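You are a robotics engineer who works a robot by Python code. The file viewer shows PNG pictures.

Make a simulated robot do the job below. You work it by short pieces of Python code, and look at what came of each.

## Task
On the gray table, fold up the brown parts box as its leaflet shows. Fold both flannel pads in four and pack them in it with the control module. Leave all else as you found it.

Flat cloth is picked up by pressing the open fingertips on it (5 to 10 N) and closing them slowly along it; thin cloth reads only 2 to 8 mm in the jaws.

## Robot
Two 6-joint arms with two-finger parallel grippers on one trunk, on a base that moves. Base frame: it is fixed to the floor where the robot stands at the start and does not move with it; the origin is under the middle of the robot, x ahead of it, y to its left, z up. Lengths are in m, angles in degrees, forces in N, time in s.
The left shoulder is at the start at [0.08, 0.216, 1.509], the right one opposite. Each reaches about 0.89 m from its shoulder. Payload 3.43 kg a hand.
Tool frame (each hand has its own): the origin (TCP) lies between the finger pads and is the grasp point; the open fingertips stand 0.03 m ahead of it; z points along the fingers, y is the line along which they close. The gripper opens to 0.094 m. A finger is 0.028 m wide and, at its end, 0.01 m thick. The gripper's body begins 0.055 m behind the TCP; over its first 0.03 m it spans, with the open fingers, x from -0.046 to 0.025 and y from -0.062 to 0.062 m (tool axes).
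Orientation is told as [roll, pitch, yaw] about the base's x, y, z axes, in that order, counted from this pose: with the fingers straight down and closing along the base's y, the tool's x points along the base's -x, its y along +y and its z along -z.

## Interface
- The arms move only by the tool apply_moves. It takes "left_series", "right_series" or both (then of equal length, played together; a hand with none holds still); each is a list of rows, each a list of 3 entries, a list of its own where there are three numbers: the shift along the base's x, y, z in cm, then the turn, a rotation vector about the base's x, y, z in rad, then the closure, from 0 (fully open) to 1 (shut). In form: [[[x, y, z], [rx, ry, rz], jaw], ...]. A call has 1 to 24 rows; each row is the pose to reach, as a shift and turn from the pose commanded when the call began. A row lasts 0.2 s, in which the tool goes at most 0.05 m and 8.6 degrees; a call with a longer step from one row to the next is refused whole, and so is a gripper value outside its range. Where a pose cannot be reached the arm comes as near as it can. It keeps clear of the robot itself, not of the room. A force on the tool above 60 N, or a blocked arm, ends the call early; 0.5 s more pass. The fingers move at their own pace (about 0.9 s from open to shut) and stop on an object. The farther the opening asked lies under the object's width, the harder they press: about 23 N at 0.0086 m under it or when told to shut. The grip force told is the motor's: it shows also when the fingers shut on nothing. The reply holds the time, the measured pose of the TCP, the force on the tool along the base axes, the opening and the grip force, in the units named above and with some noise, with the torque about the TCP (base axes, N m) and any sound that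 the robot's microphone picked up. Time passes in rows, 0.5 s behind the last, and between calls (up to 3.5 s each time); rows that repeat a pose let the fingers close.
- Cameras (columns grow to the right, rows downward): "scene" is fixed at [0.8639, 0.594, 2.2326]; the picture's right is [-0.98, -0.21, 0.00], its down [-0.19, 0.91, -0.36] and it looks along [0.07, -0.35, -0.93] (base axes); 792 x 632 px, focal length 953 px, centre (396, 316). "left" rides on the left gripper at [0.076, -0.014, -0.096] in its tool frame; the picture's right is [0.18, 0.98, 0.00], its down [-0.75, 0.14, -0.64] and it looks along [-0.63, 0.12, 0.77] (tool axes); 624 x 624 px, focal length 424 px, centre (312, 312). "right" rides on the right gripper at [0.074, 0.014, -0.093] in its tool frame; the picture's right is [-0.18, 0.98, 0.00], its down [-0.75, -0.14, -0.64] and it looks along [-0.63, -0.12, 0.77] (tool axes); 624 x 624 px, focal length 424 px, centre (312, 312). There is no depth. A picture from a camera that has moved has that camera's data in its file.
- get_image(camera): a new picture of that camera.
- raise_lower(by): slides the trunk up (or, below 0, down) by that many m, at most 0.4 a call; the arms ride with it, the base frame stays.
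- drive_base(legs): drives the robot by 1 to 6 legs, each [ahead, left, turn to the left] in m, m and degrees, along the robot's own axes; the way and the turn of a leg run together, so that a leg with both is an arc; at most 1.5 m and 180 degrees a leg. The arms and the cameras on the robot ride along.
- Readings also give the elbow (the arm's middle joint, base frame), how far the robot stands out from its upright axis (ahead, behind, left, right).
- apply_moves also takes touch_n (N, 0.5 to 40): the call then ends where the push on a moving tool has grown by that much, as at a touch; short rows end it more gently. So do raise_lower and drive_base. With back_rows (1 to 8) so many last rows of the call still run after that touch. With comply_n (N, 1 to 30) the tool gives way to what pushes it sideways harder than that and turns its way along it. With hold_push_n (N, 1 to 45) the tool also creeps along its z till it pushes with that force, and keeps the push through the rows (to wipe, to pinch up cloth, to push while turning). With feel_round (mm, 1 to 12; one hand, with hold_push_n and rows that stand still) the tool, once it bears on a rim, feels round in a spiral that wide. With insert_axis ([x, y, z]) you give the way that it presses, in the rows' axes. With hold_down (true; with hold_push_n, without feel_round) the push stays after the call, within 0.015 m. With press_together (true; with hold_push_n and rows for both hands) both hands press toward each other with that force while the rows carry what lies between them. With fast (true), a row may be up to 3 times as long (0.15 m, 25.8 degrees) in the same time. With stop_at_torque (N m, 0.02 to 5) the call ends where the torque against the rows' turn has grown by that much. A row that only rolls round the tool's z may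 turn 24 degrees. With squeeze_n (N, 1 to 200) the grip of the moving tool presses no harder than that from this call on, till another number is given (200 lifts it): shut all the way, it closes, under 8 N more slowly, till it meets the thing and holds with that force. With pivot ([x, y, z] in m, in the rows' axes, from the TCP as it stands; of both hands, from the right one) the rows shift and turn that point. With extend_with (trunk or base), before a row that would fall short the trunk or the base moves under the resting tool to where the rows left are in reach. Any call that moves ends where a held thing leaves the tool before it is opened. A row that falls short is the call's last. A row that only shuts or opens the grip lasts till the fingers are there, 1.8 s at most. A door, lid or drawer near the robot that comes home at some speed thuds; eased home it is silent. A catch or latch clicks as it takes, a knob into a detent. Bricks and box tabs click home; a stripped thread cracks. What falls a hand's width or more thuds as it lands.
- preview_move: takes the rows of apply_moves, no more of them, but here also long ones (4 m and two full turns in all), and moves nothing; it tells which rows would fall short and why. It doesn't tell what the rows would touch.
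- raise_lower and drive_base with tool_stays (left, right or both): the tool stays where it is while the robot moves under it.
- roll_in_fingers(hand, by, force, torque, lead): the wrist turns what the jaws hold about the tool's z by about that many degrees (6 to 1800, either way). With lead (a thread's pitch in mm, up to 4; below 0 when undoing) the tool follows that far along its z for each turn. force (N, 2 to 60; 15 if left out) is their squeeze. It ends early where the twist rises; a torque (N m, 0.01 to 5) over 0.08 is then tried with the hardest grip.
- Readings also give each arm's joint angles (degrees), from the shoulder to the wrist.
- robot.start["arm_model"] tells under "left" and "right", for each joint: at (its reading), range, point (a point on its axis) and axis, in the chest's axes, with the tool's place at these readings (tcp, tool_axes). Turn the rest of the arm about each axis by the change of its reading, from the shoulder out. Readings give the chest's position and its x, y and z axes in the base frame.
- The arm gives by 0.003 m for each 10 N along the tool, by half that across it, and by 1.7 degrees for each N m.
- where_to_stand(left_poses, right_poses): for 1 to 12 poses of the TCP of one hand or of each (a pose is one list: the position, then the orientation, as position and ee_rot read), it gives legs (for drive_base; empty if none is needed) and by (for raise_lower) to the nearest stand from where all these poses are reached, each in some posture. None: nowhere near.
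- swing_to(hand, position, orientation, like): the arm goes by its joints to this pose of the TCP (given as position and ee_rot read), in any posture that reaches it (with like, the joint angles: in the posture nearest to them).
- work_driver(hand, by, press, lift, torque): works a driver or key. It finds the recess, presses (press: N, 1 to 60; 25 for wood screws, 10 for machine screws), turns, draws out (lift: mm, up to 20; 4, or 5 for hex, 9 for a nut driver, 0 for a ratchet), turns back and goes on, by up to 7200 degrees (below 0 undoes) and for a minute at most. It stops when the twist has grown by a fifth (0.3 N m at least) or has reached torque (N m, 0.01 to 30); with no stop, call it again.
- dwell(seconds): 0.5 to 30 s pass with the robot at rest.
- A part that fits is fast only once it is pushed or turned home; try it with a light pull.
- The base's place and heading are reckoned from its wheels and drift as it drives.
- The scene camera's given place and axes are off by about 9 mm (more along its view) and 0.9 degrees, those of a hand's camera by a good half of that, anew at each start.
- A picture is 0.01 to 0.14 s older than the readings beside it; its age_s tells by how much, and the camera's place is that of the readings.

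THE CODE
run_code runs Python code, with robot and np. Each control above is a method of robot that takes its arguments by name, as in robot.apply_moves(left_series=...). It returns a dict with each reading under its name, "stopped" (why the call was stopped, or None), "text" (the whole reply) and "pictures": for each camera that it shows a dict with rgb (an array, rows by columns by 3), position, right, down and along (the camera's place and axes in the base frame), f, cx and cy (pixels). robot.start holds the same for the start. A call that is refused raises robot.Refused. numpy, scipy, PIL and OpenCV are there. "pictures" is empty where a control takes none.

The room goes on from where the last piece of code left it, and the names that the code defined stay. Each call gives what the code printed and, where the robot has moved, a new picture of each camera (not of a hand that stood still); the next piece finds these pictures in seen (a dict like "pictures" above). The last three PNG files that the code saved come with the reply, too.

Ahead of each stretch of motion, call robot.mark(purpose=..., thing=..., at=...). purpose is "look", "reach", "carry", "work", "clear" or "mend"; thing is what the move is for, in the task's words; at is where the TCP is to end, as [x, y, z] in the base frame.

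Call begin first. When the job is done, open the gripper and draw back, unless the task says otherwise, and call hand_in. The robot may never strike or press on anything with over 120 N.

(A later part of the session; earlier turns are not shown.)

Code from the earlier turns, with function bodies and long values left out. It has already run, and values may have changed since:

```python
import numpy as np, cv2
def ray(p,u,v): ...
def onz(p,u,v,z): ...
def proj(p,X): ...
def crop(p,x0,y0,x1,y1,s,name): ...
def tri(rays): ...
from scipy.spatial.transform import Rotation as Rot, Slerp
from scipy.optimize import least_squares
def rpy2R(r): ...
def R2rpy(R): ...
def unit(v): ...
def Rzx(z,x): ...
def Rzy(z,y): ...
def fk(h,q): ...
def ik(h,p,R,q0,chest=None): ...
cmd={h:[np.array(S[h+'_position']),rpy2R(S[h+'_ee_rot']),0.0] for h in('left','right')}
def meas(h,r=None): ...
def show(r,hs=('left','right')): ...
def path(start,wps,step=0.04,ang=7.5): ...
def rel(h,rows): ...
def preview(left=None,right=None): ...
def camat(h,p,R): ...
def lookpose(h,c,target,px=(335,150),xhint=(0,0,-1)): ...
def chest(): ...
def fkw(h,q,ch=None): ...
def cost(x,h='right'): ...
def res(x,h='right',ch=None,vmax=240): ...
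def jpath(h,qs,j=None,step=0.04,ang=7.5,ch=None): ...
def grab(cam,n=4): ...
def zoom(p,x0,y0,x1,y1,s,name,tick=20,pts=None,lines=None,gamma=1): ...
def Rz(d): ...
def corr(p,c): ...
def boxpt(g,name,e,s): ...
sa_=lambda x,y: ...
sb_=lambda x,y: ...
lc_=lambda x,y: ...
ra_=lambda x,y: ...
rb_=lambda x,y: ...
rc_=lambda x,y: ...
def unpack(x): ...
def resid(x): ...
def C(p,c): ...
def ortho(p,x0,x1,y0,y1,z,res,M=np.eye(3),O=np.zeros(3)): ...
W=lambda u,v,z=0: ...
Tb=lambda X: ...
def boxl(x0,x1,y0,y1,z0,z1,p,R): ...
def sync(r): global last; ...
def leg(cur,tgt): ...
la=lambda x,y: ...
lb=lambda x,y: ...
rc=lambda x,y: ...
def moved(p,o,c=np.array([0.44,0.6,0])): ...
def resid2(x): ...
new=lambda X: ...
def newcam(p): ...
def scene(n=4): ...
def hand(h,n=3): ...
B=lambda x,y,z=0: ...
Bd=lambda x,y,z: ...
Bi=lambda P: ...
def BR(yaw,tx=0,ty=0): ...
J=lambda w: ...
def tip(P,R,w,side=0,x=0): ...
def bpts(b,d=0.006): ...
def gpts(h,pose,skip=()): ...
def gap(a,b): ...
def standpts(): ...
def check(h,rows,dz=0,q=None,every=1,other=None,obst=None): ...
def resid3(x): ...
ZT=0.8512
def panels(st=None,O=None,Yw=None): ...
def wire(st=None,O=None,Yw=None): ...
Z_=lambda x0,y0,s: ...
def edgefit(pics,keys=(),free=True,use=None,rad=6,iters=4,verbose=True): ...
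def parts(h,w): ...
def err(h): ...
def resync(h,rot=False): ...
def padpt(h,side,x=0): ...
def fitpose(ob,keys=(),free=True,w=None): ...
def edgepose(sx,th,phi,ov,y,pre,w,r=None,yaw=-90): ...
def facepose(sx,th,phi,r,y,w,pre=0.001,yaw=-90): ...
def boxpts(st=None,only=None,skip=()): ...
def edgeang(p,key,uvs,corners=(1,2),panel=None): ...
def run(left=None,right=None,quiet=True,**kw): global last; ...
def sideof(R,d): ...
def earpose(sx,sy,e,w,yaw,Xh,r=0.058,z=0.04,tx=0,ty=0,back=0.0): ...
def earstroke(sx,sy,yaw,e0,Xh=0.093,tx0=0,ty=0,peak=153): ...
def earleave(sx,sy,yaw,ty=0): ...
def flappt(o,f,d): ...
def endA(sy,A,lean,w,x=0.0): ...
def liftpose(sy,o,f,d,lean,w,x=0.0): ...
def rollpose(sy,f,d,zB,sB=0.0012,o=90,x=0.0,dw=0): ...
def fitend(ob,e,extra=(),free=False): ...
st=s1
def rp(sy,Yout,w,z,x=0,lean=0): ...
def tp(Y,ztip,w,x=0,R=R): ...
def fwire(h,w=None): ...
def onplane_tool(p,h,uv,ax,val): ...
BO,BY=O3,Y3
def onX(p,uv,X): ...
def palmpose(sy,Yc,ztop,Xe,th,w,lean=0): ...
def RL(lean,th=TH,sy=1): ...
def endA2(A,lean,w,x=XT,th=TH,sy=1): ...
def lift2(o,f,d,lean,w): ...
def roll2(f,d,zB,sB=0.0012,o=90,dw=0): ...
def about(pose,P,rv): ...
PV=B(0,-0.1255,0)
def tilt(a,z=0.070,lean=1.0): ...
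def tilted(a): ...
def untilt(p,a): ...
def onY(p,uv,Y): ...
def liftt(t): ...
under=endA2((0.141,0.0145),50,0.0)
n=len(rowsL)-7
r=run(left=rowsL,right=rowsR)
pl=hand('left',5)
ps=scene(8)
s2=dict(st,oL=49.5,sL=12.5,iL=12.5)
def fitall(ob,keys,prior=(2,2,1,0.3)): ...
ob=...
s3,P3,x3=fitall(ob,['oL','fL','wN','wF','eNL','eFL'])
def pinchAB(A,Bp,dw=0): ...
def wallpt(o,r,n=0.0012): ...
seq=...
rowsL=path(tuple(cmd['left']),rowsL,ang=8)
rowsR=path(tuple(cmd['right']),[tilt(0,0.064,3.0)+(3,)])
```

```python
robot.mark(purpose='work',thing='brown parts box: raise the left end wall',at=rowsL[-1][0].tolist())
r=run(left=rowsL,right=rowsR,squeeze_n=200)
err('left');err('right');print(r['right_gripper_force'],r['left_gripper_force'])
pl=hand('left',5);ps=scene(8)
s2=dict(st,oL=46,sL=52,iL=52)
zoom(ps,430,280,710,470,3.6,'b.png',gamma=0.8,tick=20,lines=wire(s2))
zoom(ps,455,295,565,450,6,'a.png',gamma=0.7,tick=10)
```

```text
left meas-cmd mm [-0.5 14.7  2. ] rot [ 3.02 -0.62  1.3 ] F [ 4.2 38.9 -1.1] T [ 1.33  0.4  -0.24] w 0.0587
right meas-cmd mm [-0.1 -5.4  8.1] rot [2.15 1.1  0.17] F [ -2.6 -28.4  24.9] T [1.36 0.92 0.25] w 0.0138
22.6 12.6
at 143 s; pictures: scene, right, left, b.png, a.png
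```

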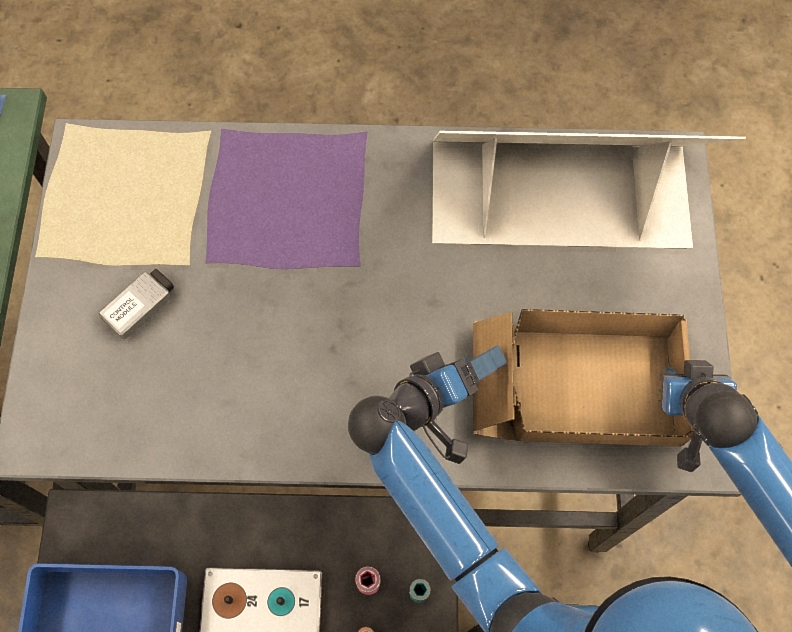

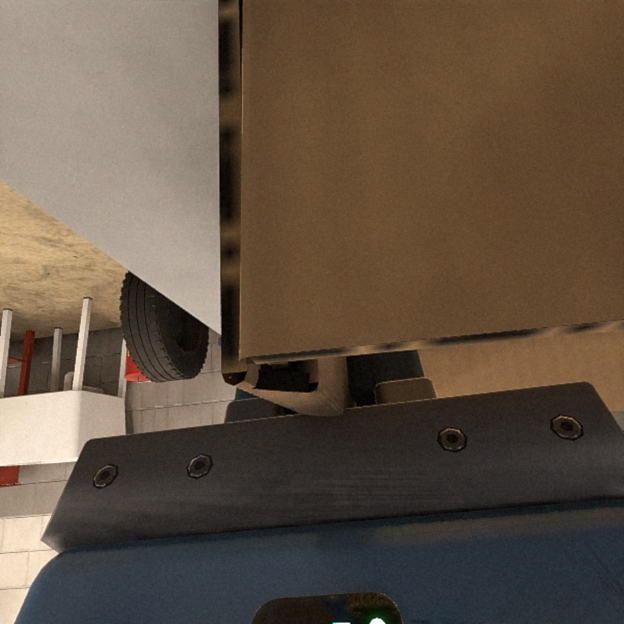

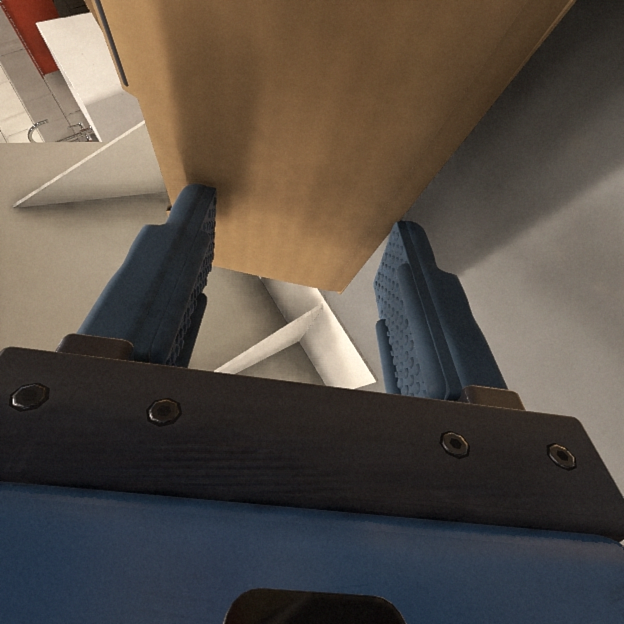

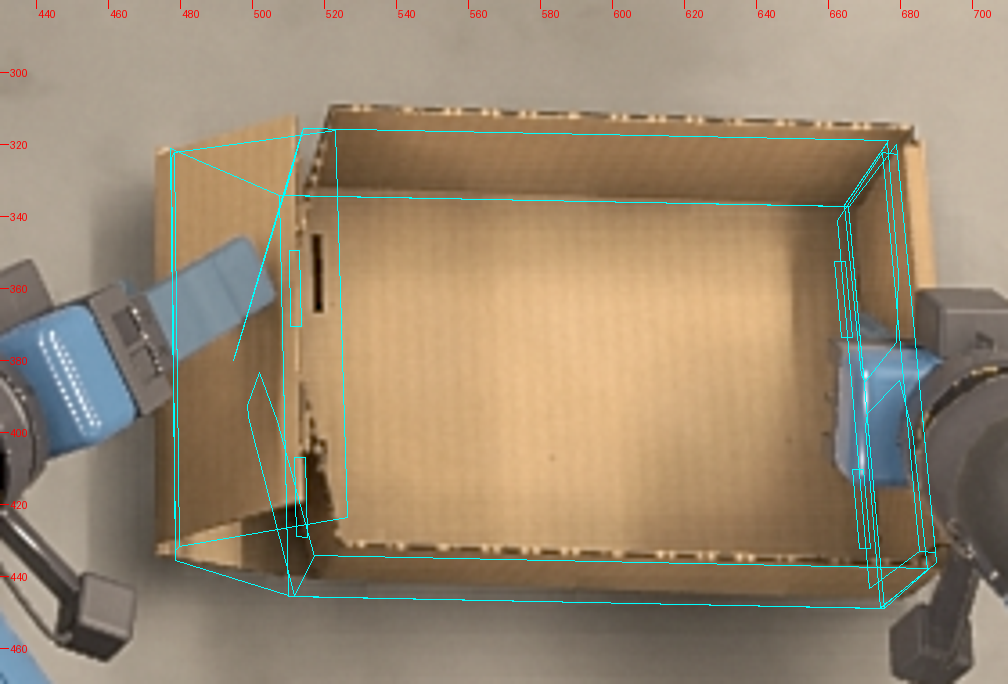

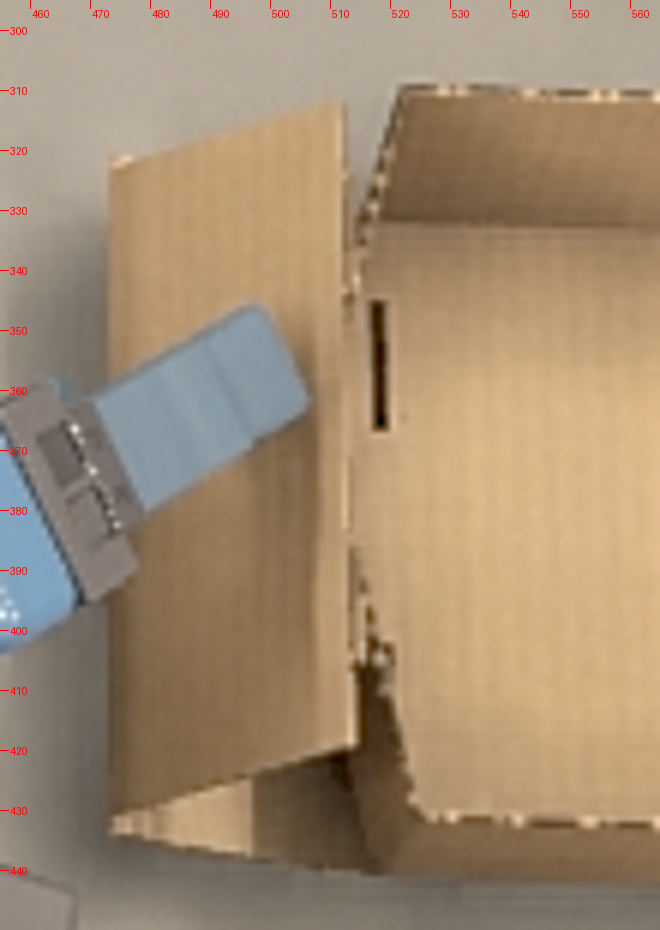

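```python
back=[pinchAB(A,np.array(Bp))[0] for A,Bp in(((0.022,0.083),(0.050,0.036)),((0.040,0.078),(0.068,0.030)),((0.064,0.080),(0.092,0.038)),((0.092,0.078),(0.121,0.042)),((0.118,0.075),(0.149,0.044)))]
RE=BR(-90,-6,0)
above=tip(B(0.002,0.166,0.082),RE,0.06)
s1=back[-1]
rv=Rot.from_matrix(RE@s1[1].T).as_rotvec()
mid=(B(0.003,0.235,0.135),Rot.from_rotvec(0.35*rv).as_matrix()@s1[1],J(0.05))
rowsL=path(tuple(cmd['left']),back+[mid,above],ang=8.2)
rowsR=path(tuple(cmd['right']),[tilt(0,0.064,3.0)+(2,),tilt(0,0.066,1.5)+(2,)])
print(len(rowsL))
s2=dict(st,oL=3,sL=20,iL=20)
for i,r_ in enumerate(rowsL):
    if i>3: print(i,Bi(r_[0]),gap(gpts('left',r_),boxpts(s2)))
q=check('left',rowsL,every=4)
```

```text
20
4 [0.0038 0.2779 0.0817] (0.022, 'f+', 'iL')
5 [0.0036 0.2693 0.0924] (0.012, 'f+', 'iL')
6 [0.0035 0.2608 0.103 ] (0.008, 'f+', 'iL')
7 [0.0033 0.2522 0.1137] (0.014, 'f+', 'iL')
8 [0.0032 0.2436 0.1243] (0.023, 'f+', 'iL')
9 [0.003 0.235 0.135] (0.034, 'f+', 'iL')
10 [0.0026 0.2281 0.1327] (0.034, 'f+', 'iL')
11 [0.0022 0.2212 0.1304] (0.035, 'f+', 'iL')
12 [0.0018 0.2143 0.1281] (0.037, 'f+', 'iL')
13 [0.0013 0.2074 0.1257] (0.04, 'f+', 'iL')
14 [0.0009 0.2005 0.1234] (0.045, 'f+', 'iL')
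15 [0.0005 0.1936 0.1211] (0.039, 'f-', 'eNL')
16 [0.0001 0.1867 0.1188] (0.033, 'f-', 'eNL')
17 [-0.0003  0.1798  0.1165] (0.028, 'f-', 'eNL')
18 [-0.0007  0.1729  0.1142] (0.024, 'f-', 'eNL')
19 [-0.0011  0.166   0.1118] (0.022, 'f-', 'eNL')
0 [0.0038 0.1852 0.0756] q[ 39.   7.  80.  64. -90. -20.] e0.000 stand0.224
4 [0.0038 0.2779 0.0817] q[ 46.  14.  79.  54. -93. -28.] e0.000 stand0.25
8 [0.0032 0.2436 0.1243] q[  39.   16.   90.   43. -107.  -43.] e0.000 stand0.248
12 [0.0018 0.2143 0.1281] q[  30.   16.   95.   29. -113.  -63.] e0.000 stand0.235
16 [0.0001 0.1867 0.1188] q[  20.   14.  100.   13. -112.  -85.] e0.000 stand0.226
19 [-0.0011  0.166   0.1118] q[  13.   10.  104.    1. -109. -101.] e0.000 stand0.224
at 143 s; pictures: none, as the robot has not moved
```

```python
robot.mark(purpose='mend',thing='brown parts box: left ears, which block the end wall',at=rowsL[-1][0].tolist())
r=run(left=rowsL,right=rowsR,squeeze_n=16)
err('left');err('right');print(r['right_gripper_force'],r['left_gripper_force'])
pl=hand('left',5);ps=scene(8)
s2=dict(st,oL=3,sL=10,iL=10)
zoom(ps,390,280,710,470,3.3,'b.png',gamma=0.8,tick=20,lines=wire(s2))
zoom(pl,0,0,624,420,1.6,'a.png',gamma=0.8,tick=40,lines=wire(s2))
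```

```text
left meas-cmd mm [-1.3 -0.7  0.9] rot [-0.3  -0.2  -0.17] F [ 0.4  2.  -0.8] T [-0.23 -0.03  0.15] w 0.0598
right meas-cmd mm [0.1 0.1 6.1] rot [ 0.82  1.1  -0.01] F [-2.  -5.7 18. ] T [0.29 0.86 0.12] w 0.0135
13.5 0.0
at 148 s; pictures: scene, right, left, b.png, a.png
```

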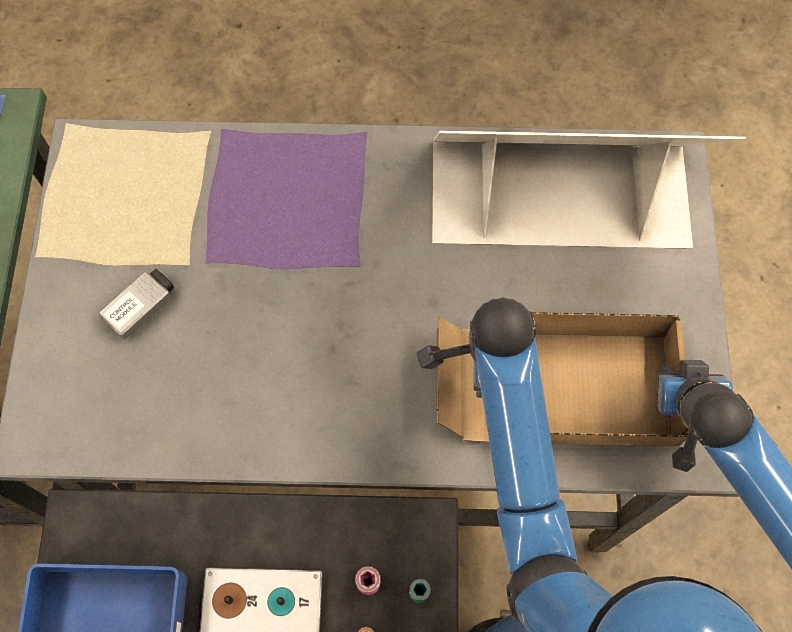

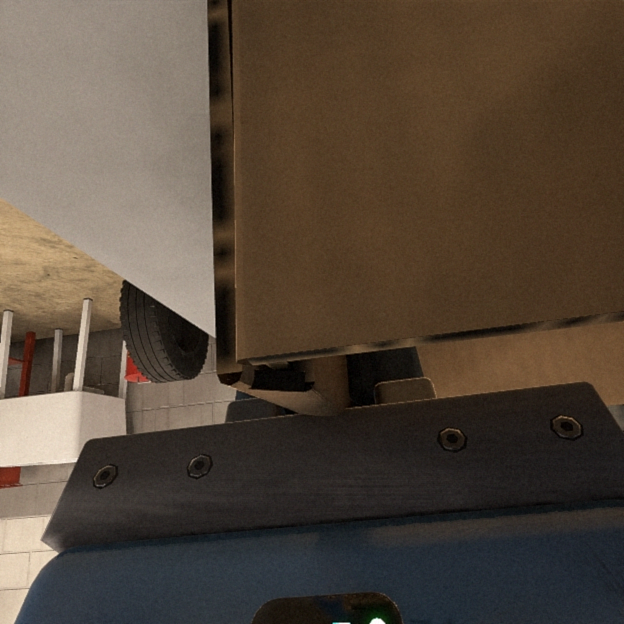

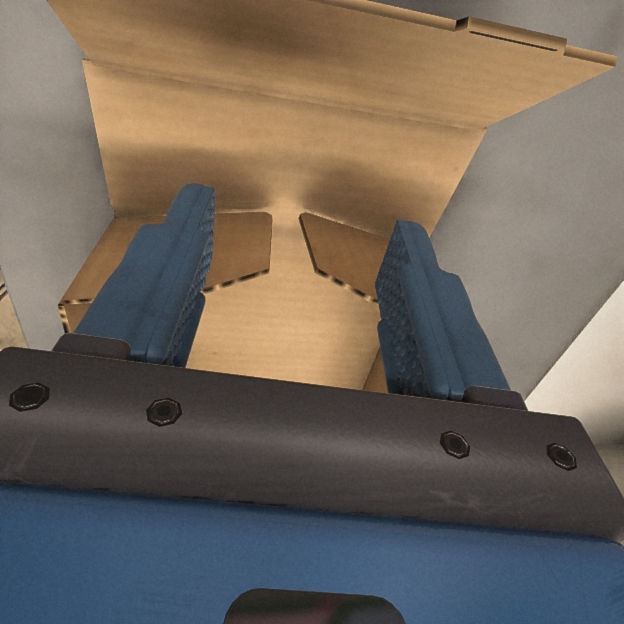

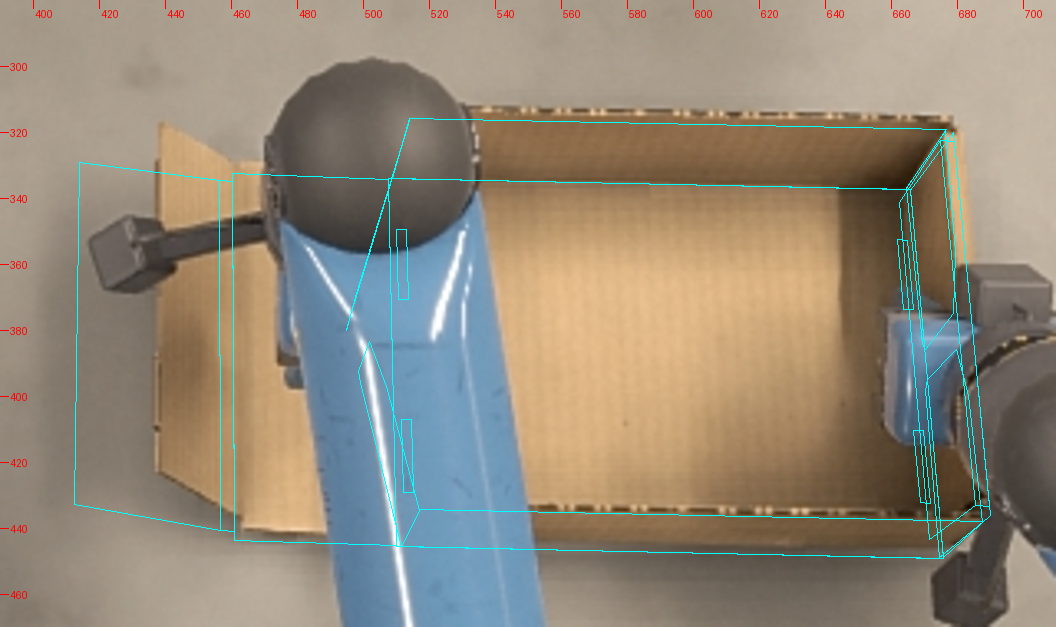

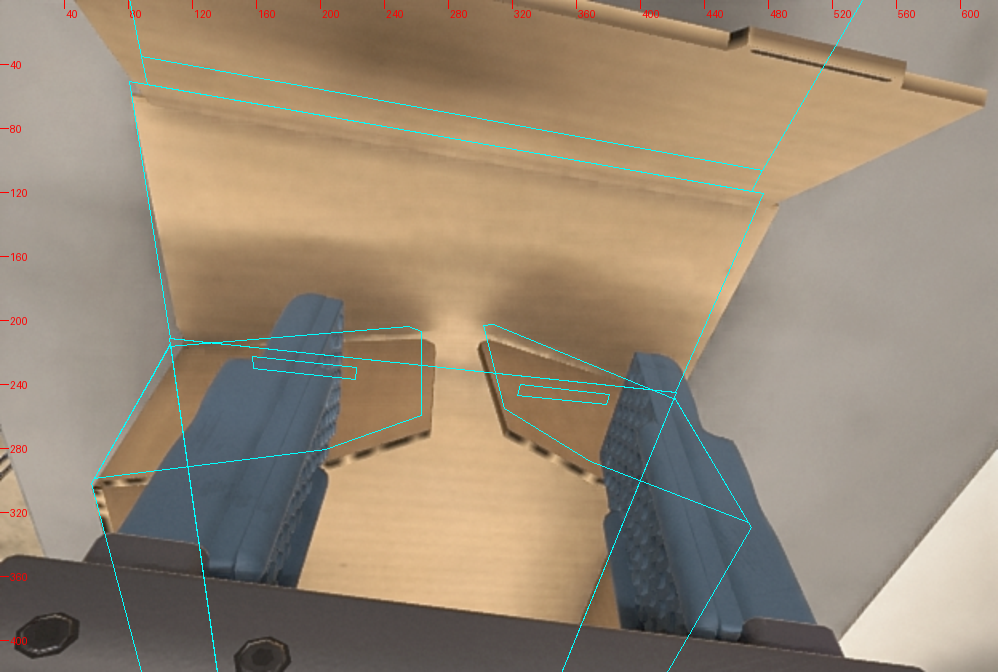

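```python
st.update(oL=4,sL=5,iL=55)
ob=[(pl,'oL',1,(82,59)),(pl,'oL',2,(487,129)),(pl,'oL',0,(113,209)),(pl,'oL',(2,3),(436,230)),(pl,'wN',2,(60,304)),(pl,'iL',2,(615,64)),(pl,'iL',(0,1),(47,0)),(pl,'eNL',3,(268,271)),(pl,'eFL',3,(317,271)),
    (ps,'iL',2,(438.5,317.5)),(ps,'iL',1,(437.5,423)),(ps,'oL',1,(463,440)),(ps,'wF',1,(679,315.5)),(ps,'wF',(1,2),(540,312.5)),(ps,'wN',(1,2),(560,434)),(ps,'wN',(1,2),(660,436))]
s3,P3,x3=fitall(ob,['oL','iL','wN','wF','eNL','eFL'],prior=(10,10,.3,3))
zoom(pl,0,0,624,420,1.6,'a.png',gamma=0.8,tick=40,lines=[np.vstack([v,v[:1]]) for v in P3.values()])
```

```text
res [-1.6  1.6  0.7 -1.  -1.3  3.7 -1.8  0.3 -1.1  0.7  1.1 -2.6 -0.4  0.   0.2  0.1 -0.5  0.3  0.7  1.  -0.7  1.1 -2.9  0.1  1.2  0.3 -0.2]
dX,dY [0.0031 0.0001] yaw 0.34 tilt -0.02 {'oL': 9.7, 'iL': 48.7, 'wN': 87.9, 'wF': 86.6, 'eNL': 80.5, 'eFL': 78.0}
at 148 s; pictures: a.png
```

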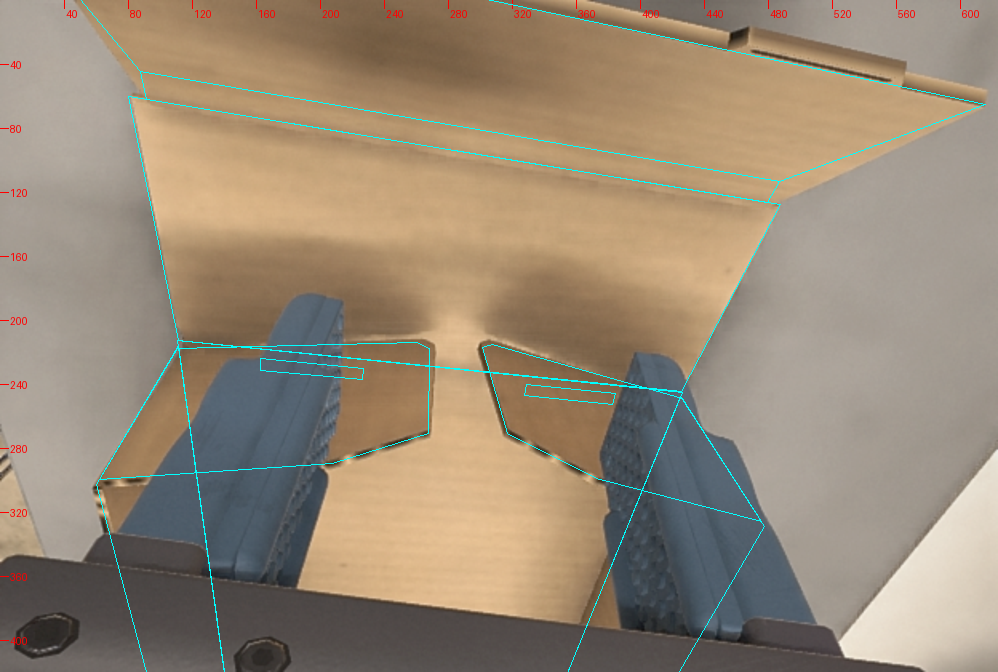

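```python
BO=BO+Bd(x3[0],x3[1],0);BY=BY+x3[2];st.update(s3)
R9=BR(-90)
wp=[tip(B(0,0.158,0.035),R9,0.072),tip(B(0,0.125,0.022),R9,0.085),tip(B(0,0.095,0.016),R9,0.094),tip(B(0,0.05,0.015),R9,0.094),
    tip(B(0,0.075,0.026),R9,0.075),tip(B(0,0.108,0.045),BR(-90,-2),0.05),tip(B(0,0.135,0.068),BR(-90,-5),0.04),tip(B(0,0.160,0.092),BR(-85,-9,3),0.04)]
rowsL=path(tuple(cmd['left']),wp,step=0.022)
print(len(rowsL))
q=check('left',rowsL,every=2,other=tuple(cmd['right']),obst=boxpts(st,skip=('eNL','eFL')))
```

```text
18
0 [-0.0022  0.1633  0.0962] q[  12.   11.  100.    1. -107. -100.] e0.000 stand0.218 other(0.186, 'blk', 'body') box(0.042, 'f-', 'iL')
2 [0.    0.158 0.065] q[  11.   12.   93.    0. -105.  -99.] e0.000 stand0.205 other(0.181, 'blk', 'body') box(0.024, 'f+', 'oL')
4 [0.    0.125 0.052] q[   7.   11.   92.    0. -103.  -95.] e0.000 stand0.196 other(0.148, 'blk', 'body') box(0.017, 'f+', 'oL')
6 [-0.     0.095  0.046] q[   3.   11.   91.    0. -102.  -91.] e0.000 stand0.195 other(0.118, 'blk', 'body') box(0.014, 'f+', 'floor')
8 [0.     0.065  0.0453] q[  -1.   11.   91.    0. -102.  -87.] e0.000 stand0.204 other(0.088, 'blk', 'body') box(0.013, 'f+', 'floor')
10 [-0.      0.0625  0.0505] q[  -2.   11.   92.    0. -103.  -86.] e0.000 stand0.211 other(0.085, 'blk', 'body') box(0.019, 'f+', 'floor')
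12 [-0.0005  0.0915  0.0655] q[   2.   11.   95.    0. -105.  -90.] e0.000 stand0.216 other(0.114, 'blk', 'body') box(0.033, 'f-', 'floor')
14 [-0.0018  0.1215  0.0864] q[   6.   10.  100.    0. -106.  -95.] e0.000 stand0.225 other(0.144, 'blk', 'body') box(0.05, 'f-', 'oL')
16 [-0.0037  0.1483  0.1097] q[  11.    9.  105.    3. -108.  -96.] e0.000 stand0.233 other(0.173, 'blk', 'body') box(0.061, 'F-', 'wN')
17 [-0.0047  0.1616  0.1216] q[  14.    9.  107.    5. -108.  -95.] e0.000 stand0.236 other(0.189, 'blk', 'body') box(0.057, 'f+', 'iL')
at 148 s; pictures: none, as the robot has not moved
```

```python
robot.mark(purpose='work',thing='brown parts box: fold both left ears further in',at=wp[3][0].tolist())
r=run(left=rowsL)
err('left');err('right')
pl=hand('left',5);ps=scene(8)
s2=dict(st,eNL=92,eFL=92)
zoom(pl,0,0,624,420,1.6,'a.png',gamma=0.8,tick=40,lines=wire(s2))
```

```text
left meas-cmd mm [-1.3 -0.3  0.4] rot [-0.35  0.09 -0.03] F [0.3 0.5 1.3] T [-0.09 -0.11  0.05] w 0.0442
right meas-cmd mm [0.1 0.2 6.1] rot [ 0.83  1.09 -0.01] F [-3.1 -4.9 17.9] T [0.3  0.67 0.08] w 0.0135
at 152 s; pictures: scene, left, a.png
```

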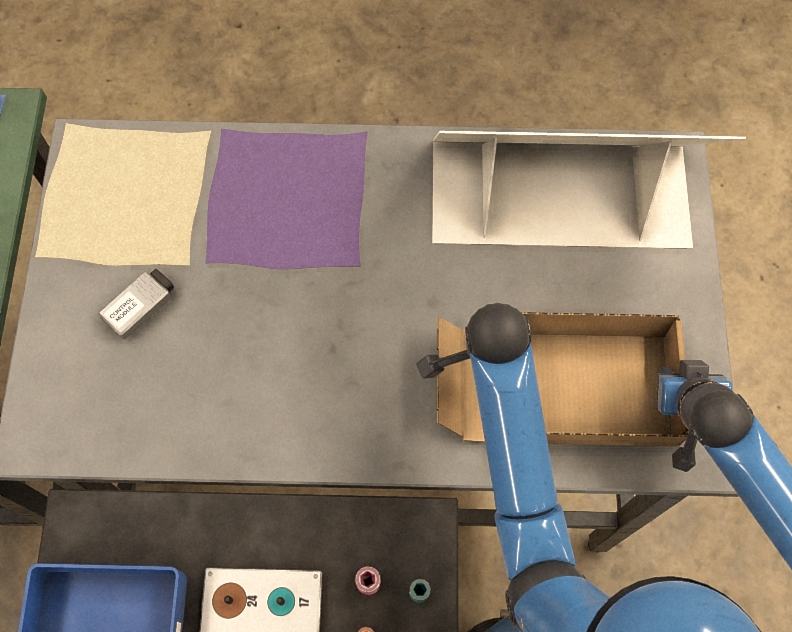

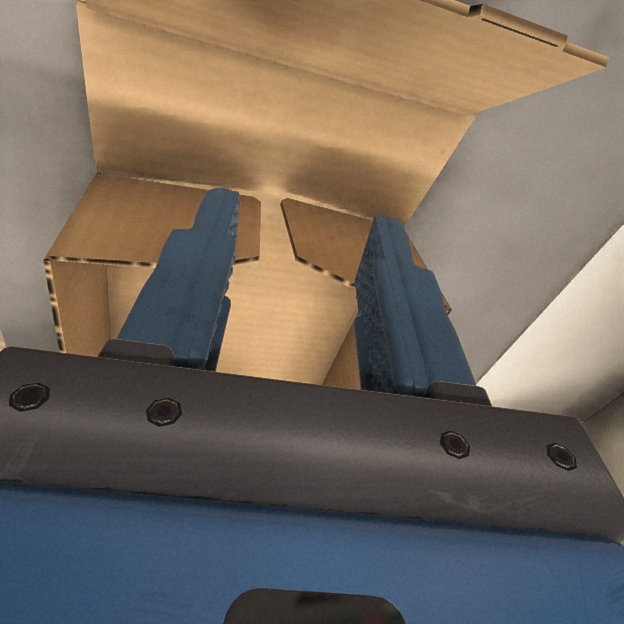

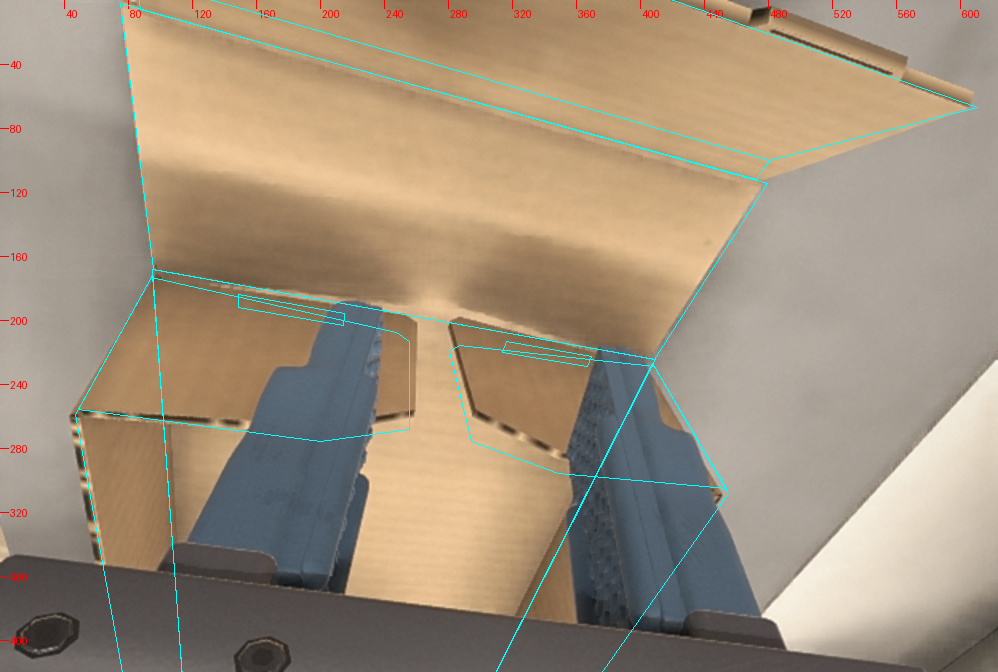

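```python
zoom(pl,200,160,400,310,5,'a.png',gamma=0.7,tick=10)
ob=[(pl,'oL',1,(78,3)),(pl,'oL',2,(475,114)),(pl,'oL',0,(97,170)),(pl,'oL',3,(407,222)),(pl,'wN',2,(46,260)),(pl,'wF',2,(450,310)),(pl,'iL',2,(607,65)),(pl,'eNL',3,(258.5,258)),(pl,'eFL',3,(296,258)),(pl,'eNL',4,(260,201)),(pl,'eFL',4,(281,202))]
s3,P3,x3=fitall(ob,['oL','iL','wN','wF','eNL','eFL'],prior=(2,2,1,3))
for k in('eNL','eFL'): print(k,[Bi(v) for v in P3[k][2:]])
print([Bi(v) for v in P3['iL']])
```

```text
res [-0.6 -0.   2.3  0.2 -0.6 -0.3  1.2  3.5  0.3 -0.2  0.3 -1.6 -1.  -0.3 -0.6 -1.3 -0.9 -0.4 -2.   1.   2.8  1. ]
dX,dY [-0.     -0.0009] yaw -0.05 tilt -0.11 {'oL': 8.4, 'iL': 49.6, 'wN': 87.3, 'wF': 88.6, 'eNL': 86.3, 'eFL': 85.5}
eNL [array([-0.0342,  0.123 ,  0.0692]), array([-0.0092,  0.1246,  0.0584]), array([-0.007 ,  0.1245,  0.0107]), array([-0.0111,  0.1242,  0.0066])]
eFL [array([0.033 , 0.1238, 0.0679]), array([0.0082, 0.1257, 0.0566]), array([0.0071, 0.1256, 0.0089]), array([0.0113, 0.1253, 0.0049])]
[array([-0.0835,  0.2001,  0.0136]), array([-0.0803,  0.2326,  0.0771]), array([0.0806, 0.2325, 0.0771]), array([0.0838, 0.2   , 0.0136])]
at 152 s; pictures: a.png
```

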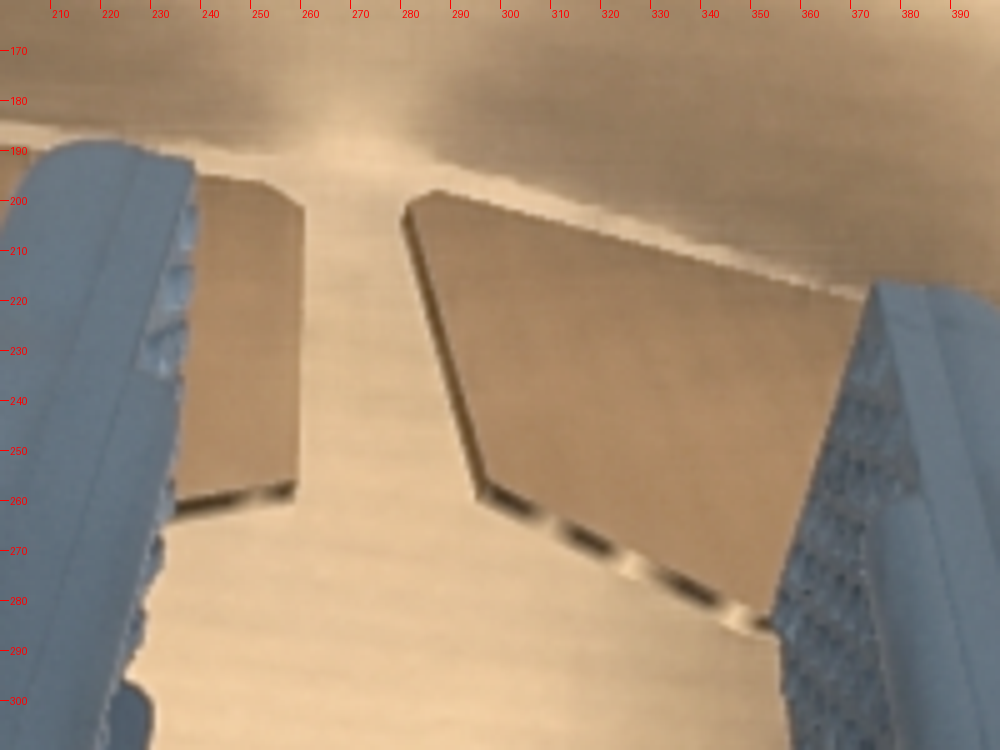

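```python
st.update(s3)
pre=pinchAB((0.126,0.066),np.array((0.154,0.034)))[0]
s0=tuple(cmd['left']);rv=Rot.from_matrix(pre[1]@s0[1].T).as_rotvec()
mid=(B(0.002,0.268,0.132),Rot.from_rotvec(0.62*rv).as_matrix()@s0[1],J(0.042))
push=[pinchAB(A,np.array(Bp))[0] for A,Bp in(((0.104,0.060),(0.129,0.023)),((0.088,0.067),(0.114,0.020)),((0.072,0.072),(0.100,0.018)),((0.056,0.074),(0.085,0.017)))]
rowsL=path(s0,[mid,pre]+push,ang=8.2)
print(len(rowsL))
for i,r_ in enumerate(rowsL):
    G=gpts('left',r_);print(i,Bi(r_[0]),gap(G,boxpts(st)),round(G[0][:,2].min()-ZT,3))
q=check('left',rowsL,every=4)
```

```text
19
0 [-0.0039  0.1734  0.1227] (0.035, 'f-', 'eNL') 0.088
1 [-0.0032  0.1852  0.1239] (0.035, 'f+', 'iL') 0.089
2 [-0.0025  0.197   0.1251] (0.024, 'f+', 'iL') 0.092
3 [-0.0017  0.2089  0.1262] (0.016, 'f+', 'iL') 0.092
4 [-0.001   0.2207  0.1274] (0.014, 'f+', 'iL') 0.092
5 [-0.0002  0.2325  0.1285] (0.017, 'f+', 'iL') 0.091
6 [0.0005 0.2443 0.1297] (0.024, 'f+', 'iL') 0.09
7 [0.0013 0.2562 0.1308] (0.028, 'f-', 'iL') 0.09
8 [0.002 0.268 0.132] (0.032, 'f-', 'iL') 0.09
9 [0.0023 0.271  0.1218] (0.025, 'f-', 'iL') 0.079
10 [0.0026 0.2739 0.1116] (0.018, 'f-', 'iL') 0.068
11 [0.0029 0.2769 0.1013] (0.012, 'f-', 'iL') 0.057
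12 [0.0032 0.2799 0.0911] (0.008, 'f-', 'iL') 0.046
13 [0.0035 0.2829 0.0809] (0.005, 'f-', 'iL') 0.036
14 [0.0038 0.2858 0.0707] (0.009, 'f-', 'iL') 0.026
15 [0.0038 0.2647 0.0591] (0.001, 'f-', 'iL') 0.014
16 [0.0038 0.2507 0.0587] (0.002, 'f-', 'iL') 0.011
17 [0.0038 0.2361 0.0595] (0.013, 'F-', 'iL') 0.008
18 [0.0038 0.2207 0.0597] (0.004, 'f+', 'iL') 0.007
0 [-0.0039  0.1734  0.1227] q[  17.   11.  105.    9. -109.  -91.] e0.000 stand0.235
4 [-0.001   0.2207  0.1274] q[  30.   16.   96.   26. -112.  -71.] e0.000 stand0.24
8 [0.002 0.268 0.132] q[  40.   20.   86.   41. -110.  -52.] e0.000 stand0.258
12 [0.0032 0.2799 0.0911] q[ 46.  18.  76.  51. -99. -37.] e0.000 stand0.256
16 [0.0038 0.2507 0.0587] q[ 46.  16.  64.  65. -93. -29.] e0.000 stand0.237
18 [0.0038 0.2207 0.0597] q[ 44.  13.  68.  67. -92. -26.] e0.000 stand0.227
at 152 s; pictures: none, as the robot has not moved
```

```python
robot.mark(purpose='work',thing='brown parts box: raise the left end wall',at=rowsL[-1][0].tolist())
r=run(left=rowsL)
err('left');err('right')
pl=hand('left',5);ps=scene(8)
s2=dict(st,oL=20,sL=20,iL=65)
zoom(pl,0,0,624,420,1.6,'a.png',gamma=0.8,tick=40,lines=wire(s2))
zoom(ps,430,280,610,470,5,'b.png',gamma=0.8,tick=20,lines=wire(s2))
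```

```text
left meas-cmd mm [-0.4  0.2  0.5] rot [ 0.06 -0.31  0.  ] F [-0.4  2.2  3.4] T [-0.13  0.45  0.  ] w 0.0641
right meas-cmd mm [0.1 0.4 6.1] rot [0.83 1.09 0.09] F [-1.7 -5.3 17.6] T [0.3  0.83 0.12] w 0.0135
at 157 s; pictures: scene, left, a.png, b.png
```

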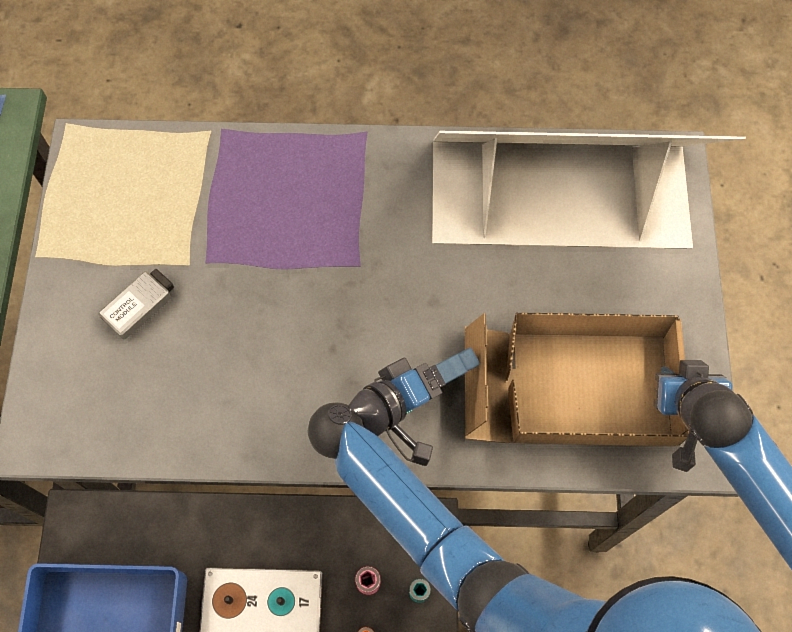

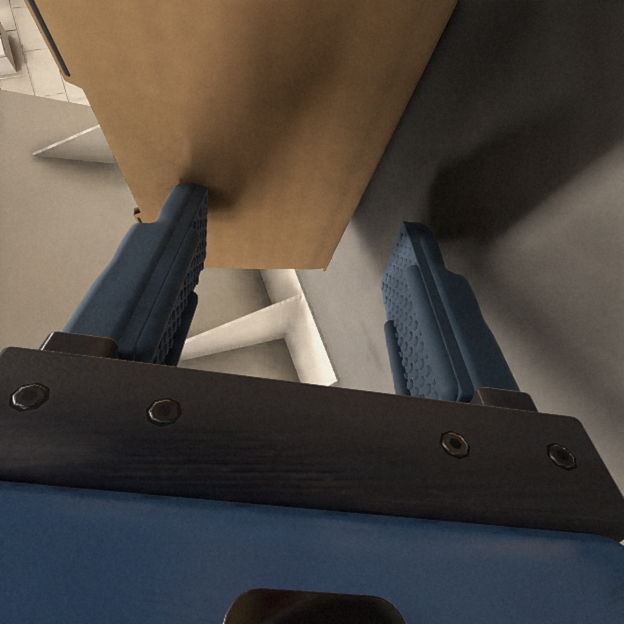

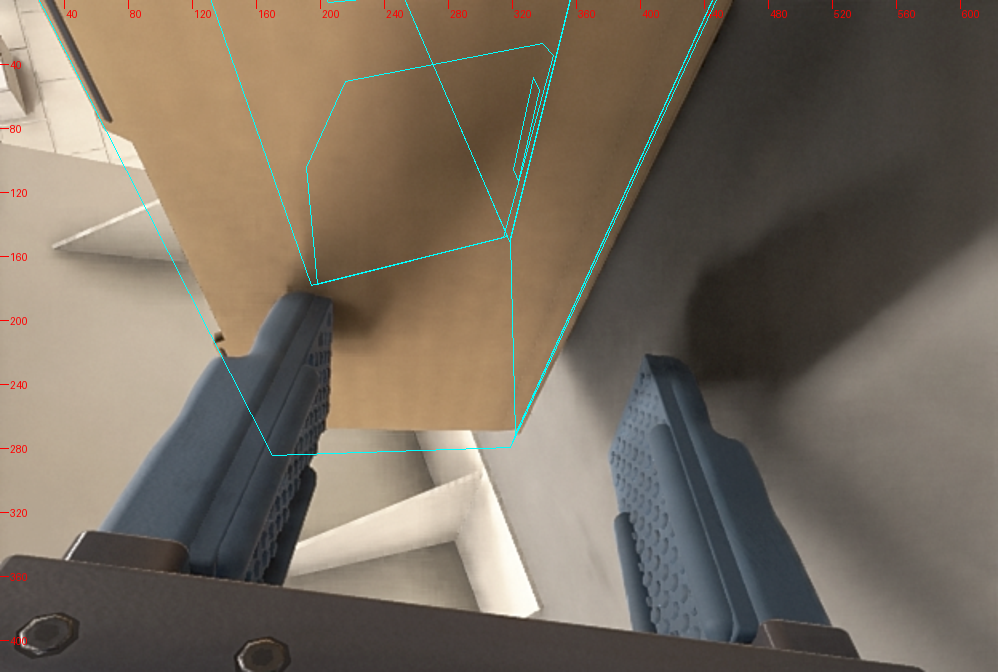

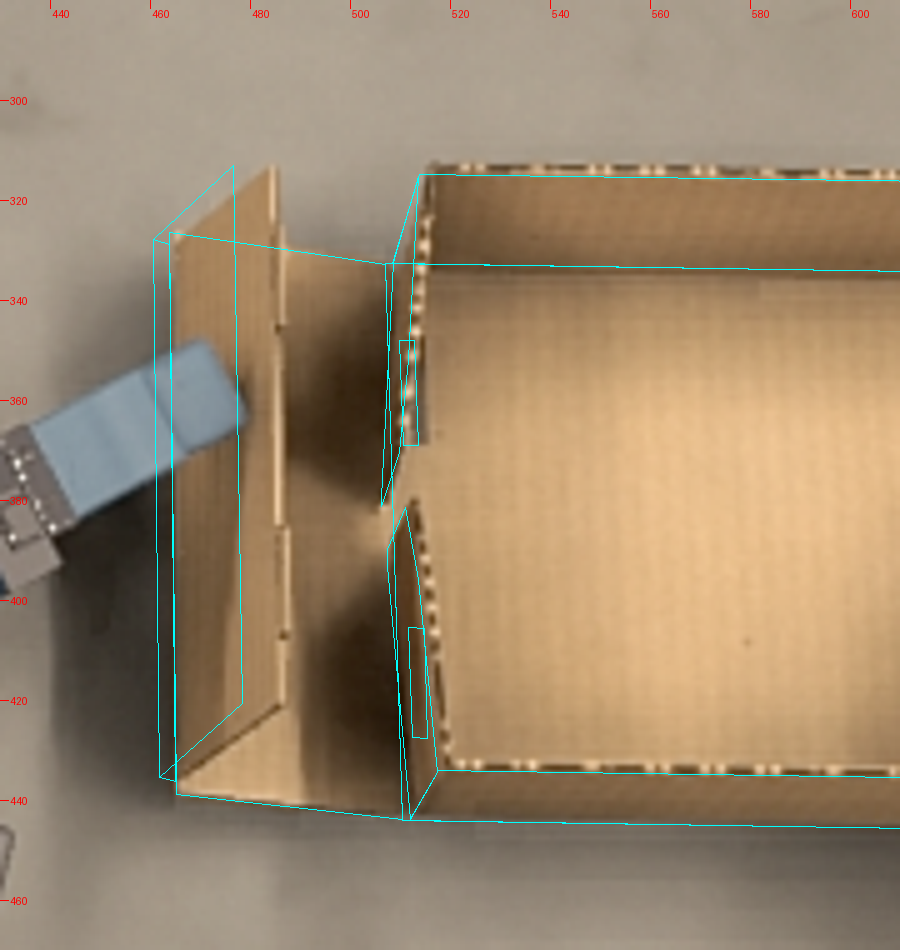

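```python
seq=[((0.050,0.073),(0.074,0.0155)),((0.046,0.073),(0.063,0.017))]
seq+=[(flappt(o,98,0.05),wallpt(o,r,0.0005)) for o,r in((21,0.0645),(26,0.0635),(32,0.062),(39,0.0595),(46,0.0565),(53,0.053),(60,0.0495))]
rowsL=[]
for A,Bp in seq:
    P,l,w=pinchAB(A,np.array(Bp));rowsL.append(P);G=gpts('left',P);print(np.round(A,3),np.round(Bp,3),round(l),round(w,3),round(G[0][:,2].min()-ZT,3),G[1][G[0][:,2].argmin()])
```

```text
[0.05  0.073] [0.074 0.016] 67 0.062 0.006 f+
[0.046 0.073] [0.063 0.017] 73 0.059 0.007 f+
[0.047 0.078] [0.06  0.024] 76 0.056 0.013 F+
[0.041 0.082] [0.057 0.029] 72 0.056 0.019 f+
[0.032 0.085] [0.053 0.034] 68 0.056 0.024 f+
[0.021 0.089] [0.047 0.038] 63 0.056 0.029 f+
[0.011 0.091] [0.04  0.041] 59 0.057 0.032 f+
[-0.     0.091] [0.032 0.043] 56 0.058 0.034 f+
[-0.011  0.091] [0.025 0.044] 52 0.059 0.035 f+
at 157 s; pictures: none, as the robot has not moved
```

```python
seq=[((0.049,0.072),(0.074,0.0155)),((0.041,0.071),(0.063,0.0175))]
seq+=[(flappt(o,f,0.05),wallpt(o,r,0.0005)) for o,r,f in((21,0.0645,108),(26,0.0635,105),(32,0.062,102),(39,0.0595,100),(46,0.0565,98),(53,0.053,97),(60,0.0495,96))]
rowsL=[pinchAB(A,np.array(Bp))[0] for A,Bp in seq];print([round(pinchAB(A,np.array(Bp))[1]) for A,Bp in seq])
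rowsL=path(tuple(cmd['left']),rowsL,ang=8.2)
robot.mark(purpose='work',thing='brown parts box: raise the left end wall',at=rowsL[-1][0].tolist())
r=run(left=rowsL)
err('left');err('right')
pl=hand('left',5);ps=scene(8)
s2=dict(st,oL=60,sL=20,iL=76)
zoom(ps,450,280,630,470,5,'b.png',gamma=0.8,tick=20,lines=wire(s2))
zoom(pl,0,0,624,420,1.6,'a.png',gamma=0.8,tick=40,lines=wire(s2))
```

```text
[66, 68, 67, 66, 64, 62, 59, 57, 54]
left meas-cmd mm [-0.9  0.4  0.4] rot [ 0.18 -0.14  0.35] F [1.4 4.1 4.4] T [ 0.08  0.5  -0.1 ] w 0.0603
right meas-cmd mm [0.1 0.4 6.1] rot [0.83 1.09 0.09] F [-1.8 -5.1 17.6] T [0.29 0.82 0.1 ] w 0.0135
at 159 s; pictures: scene, left, b.png, a.png
```

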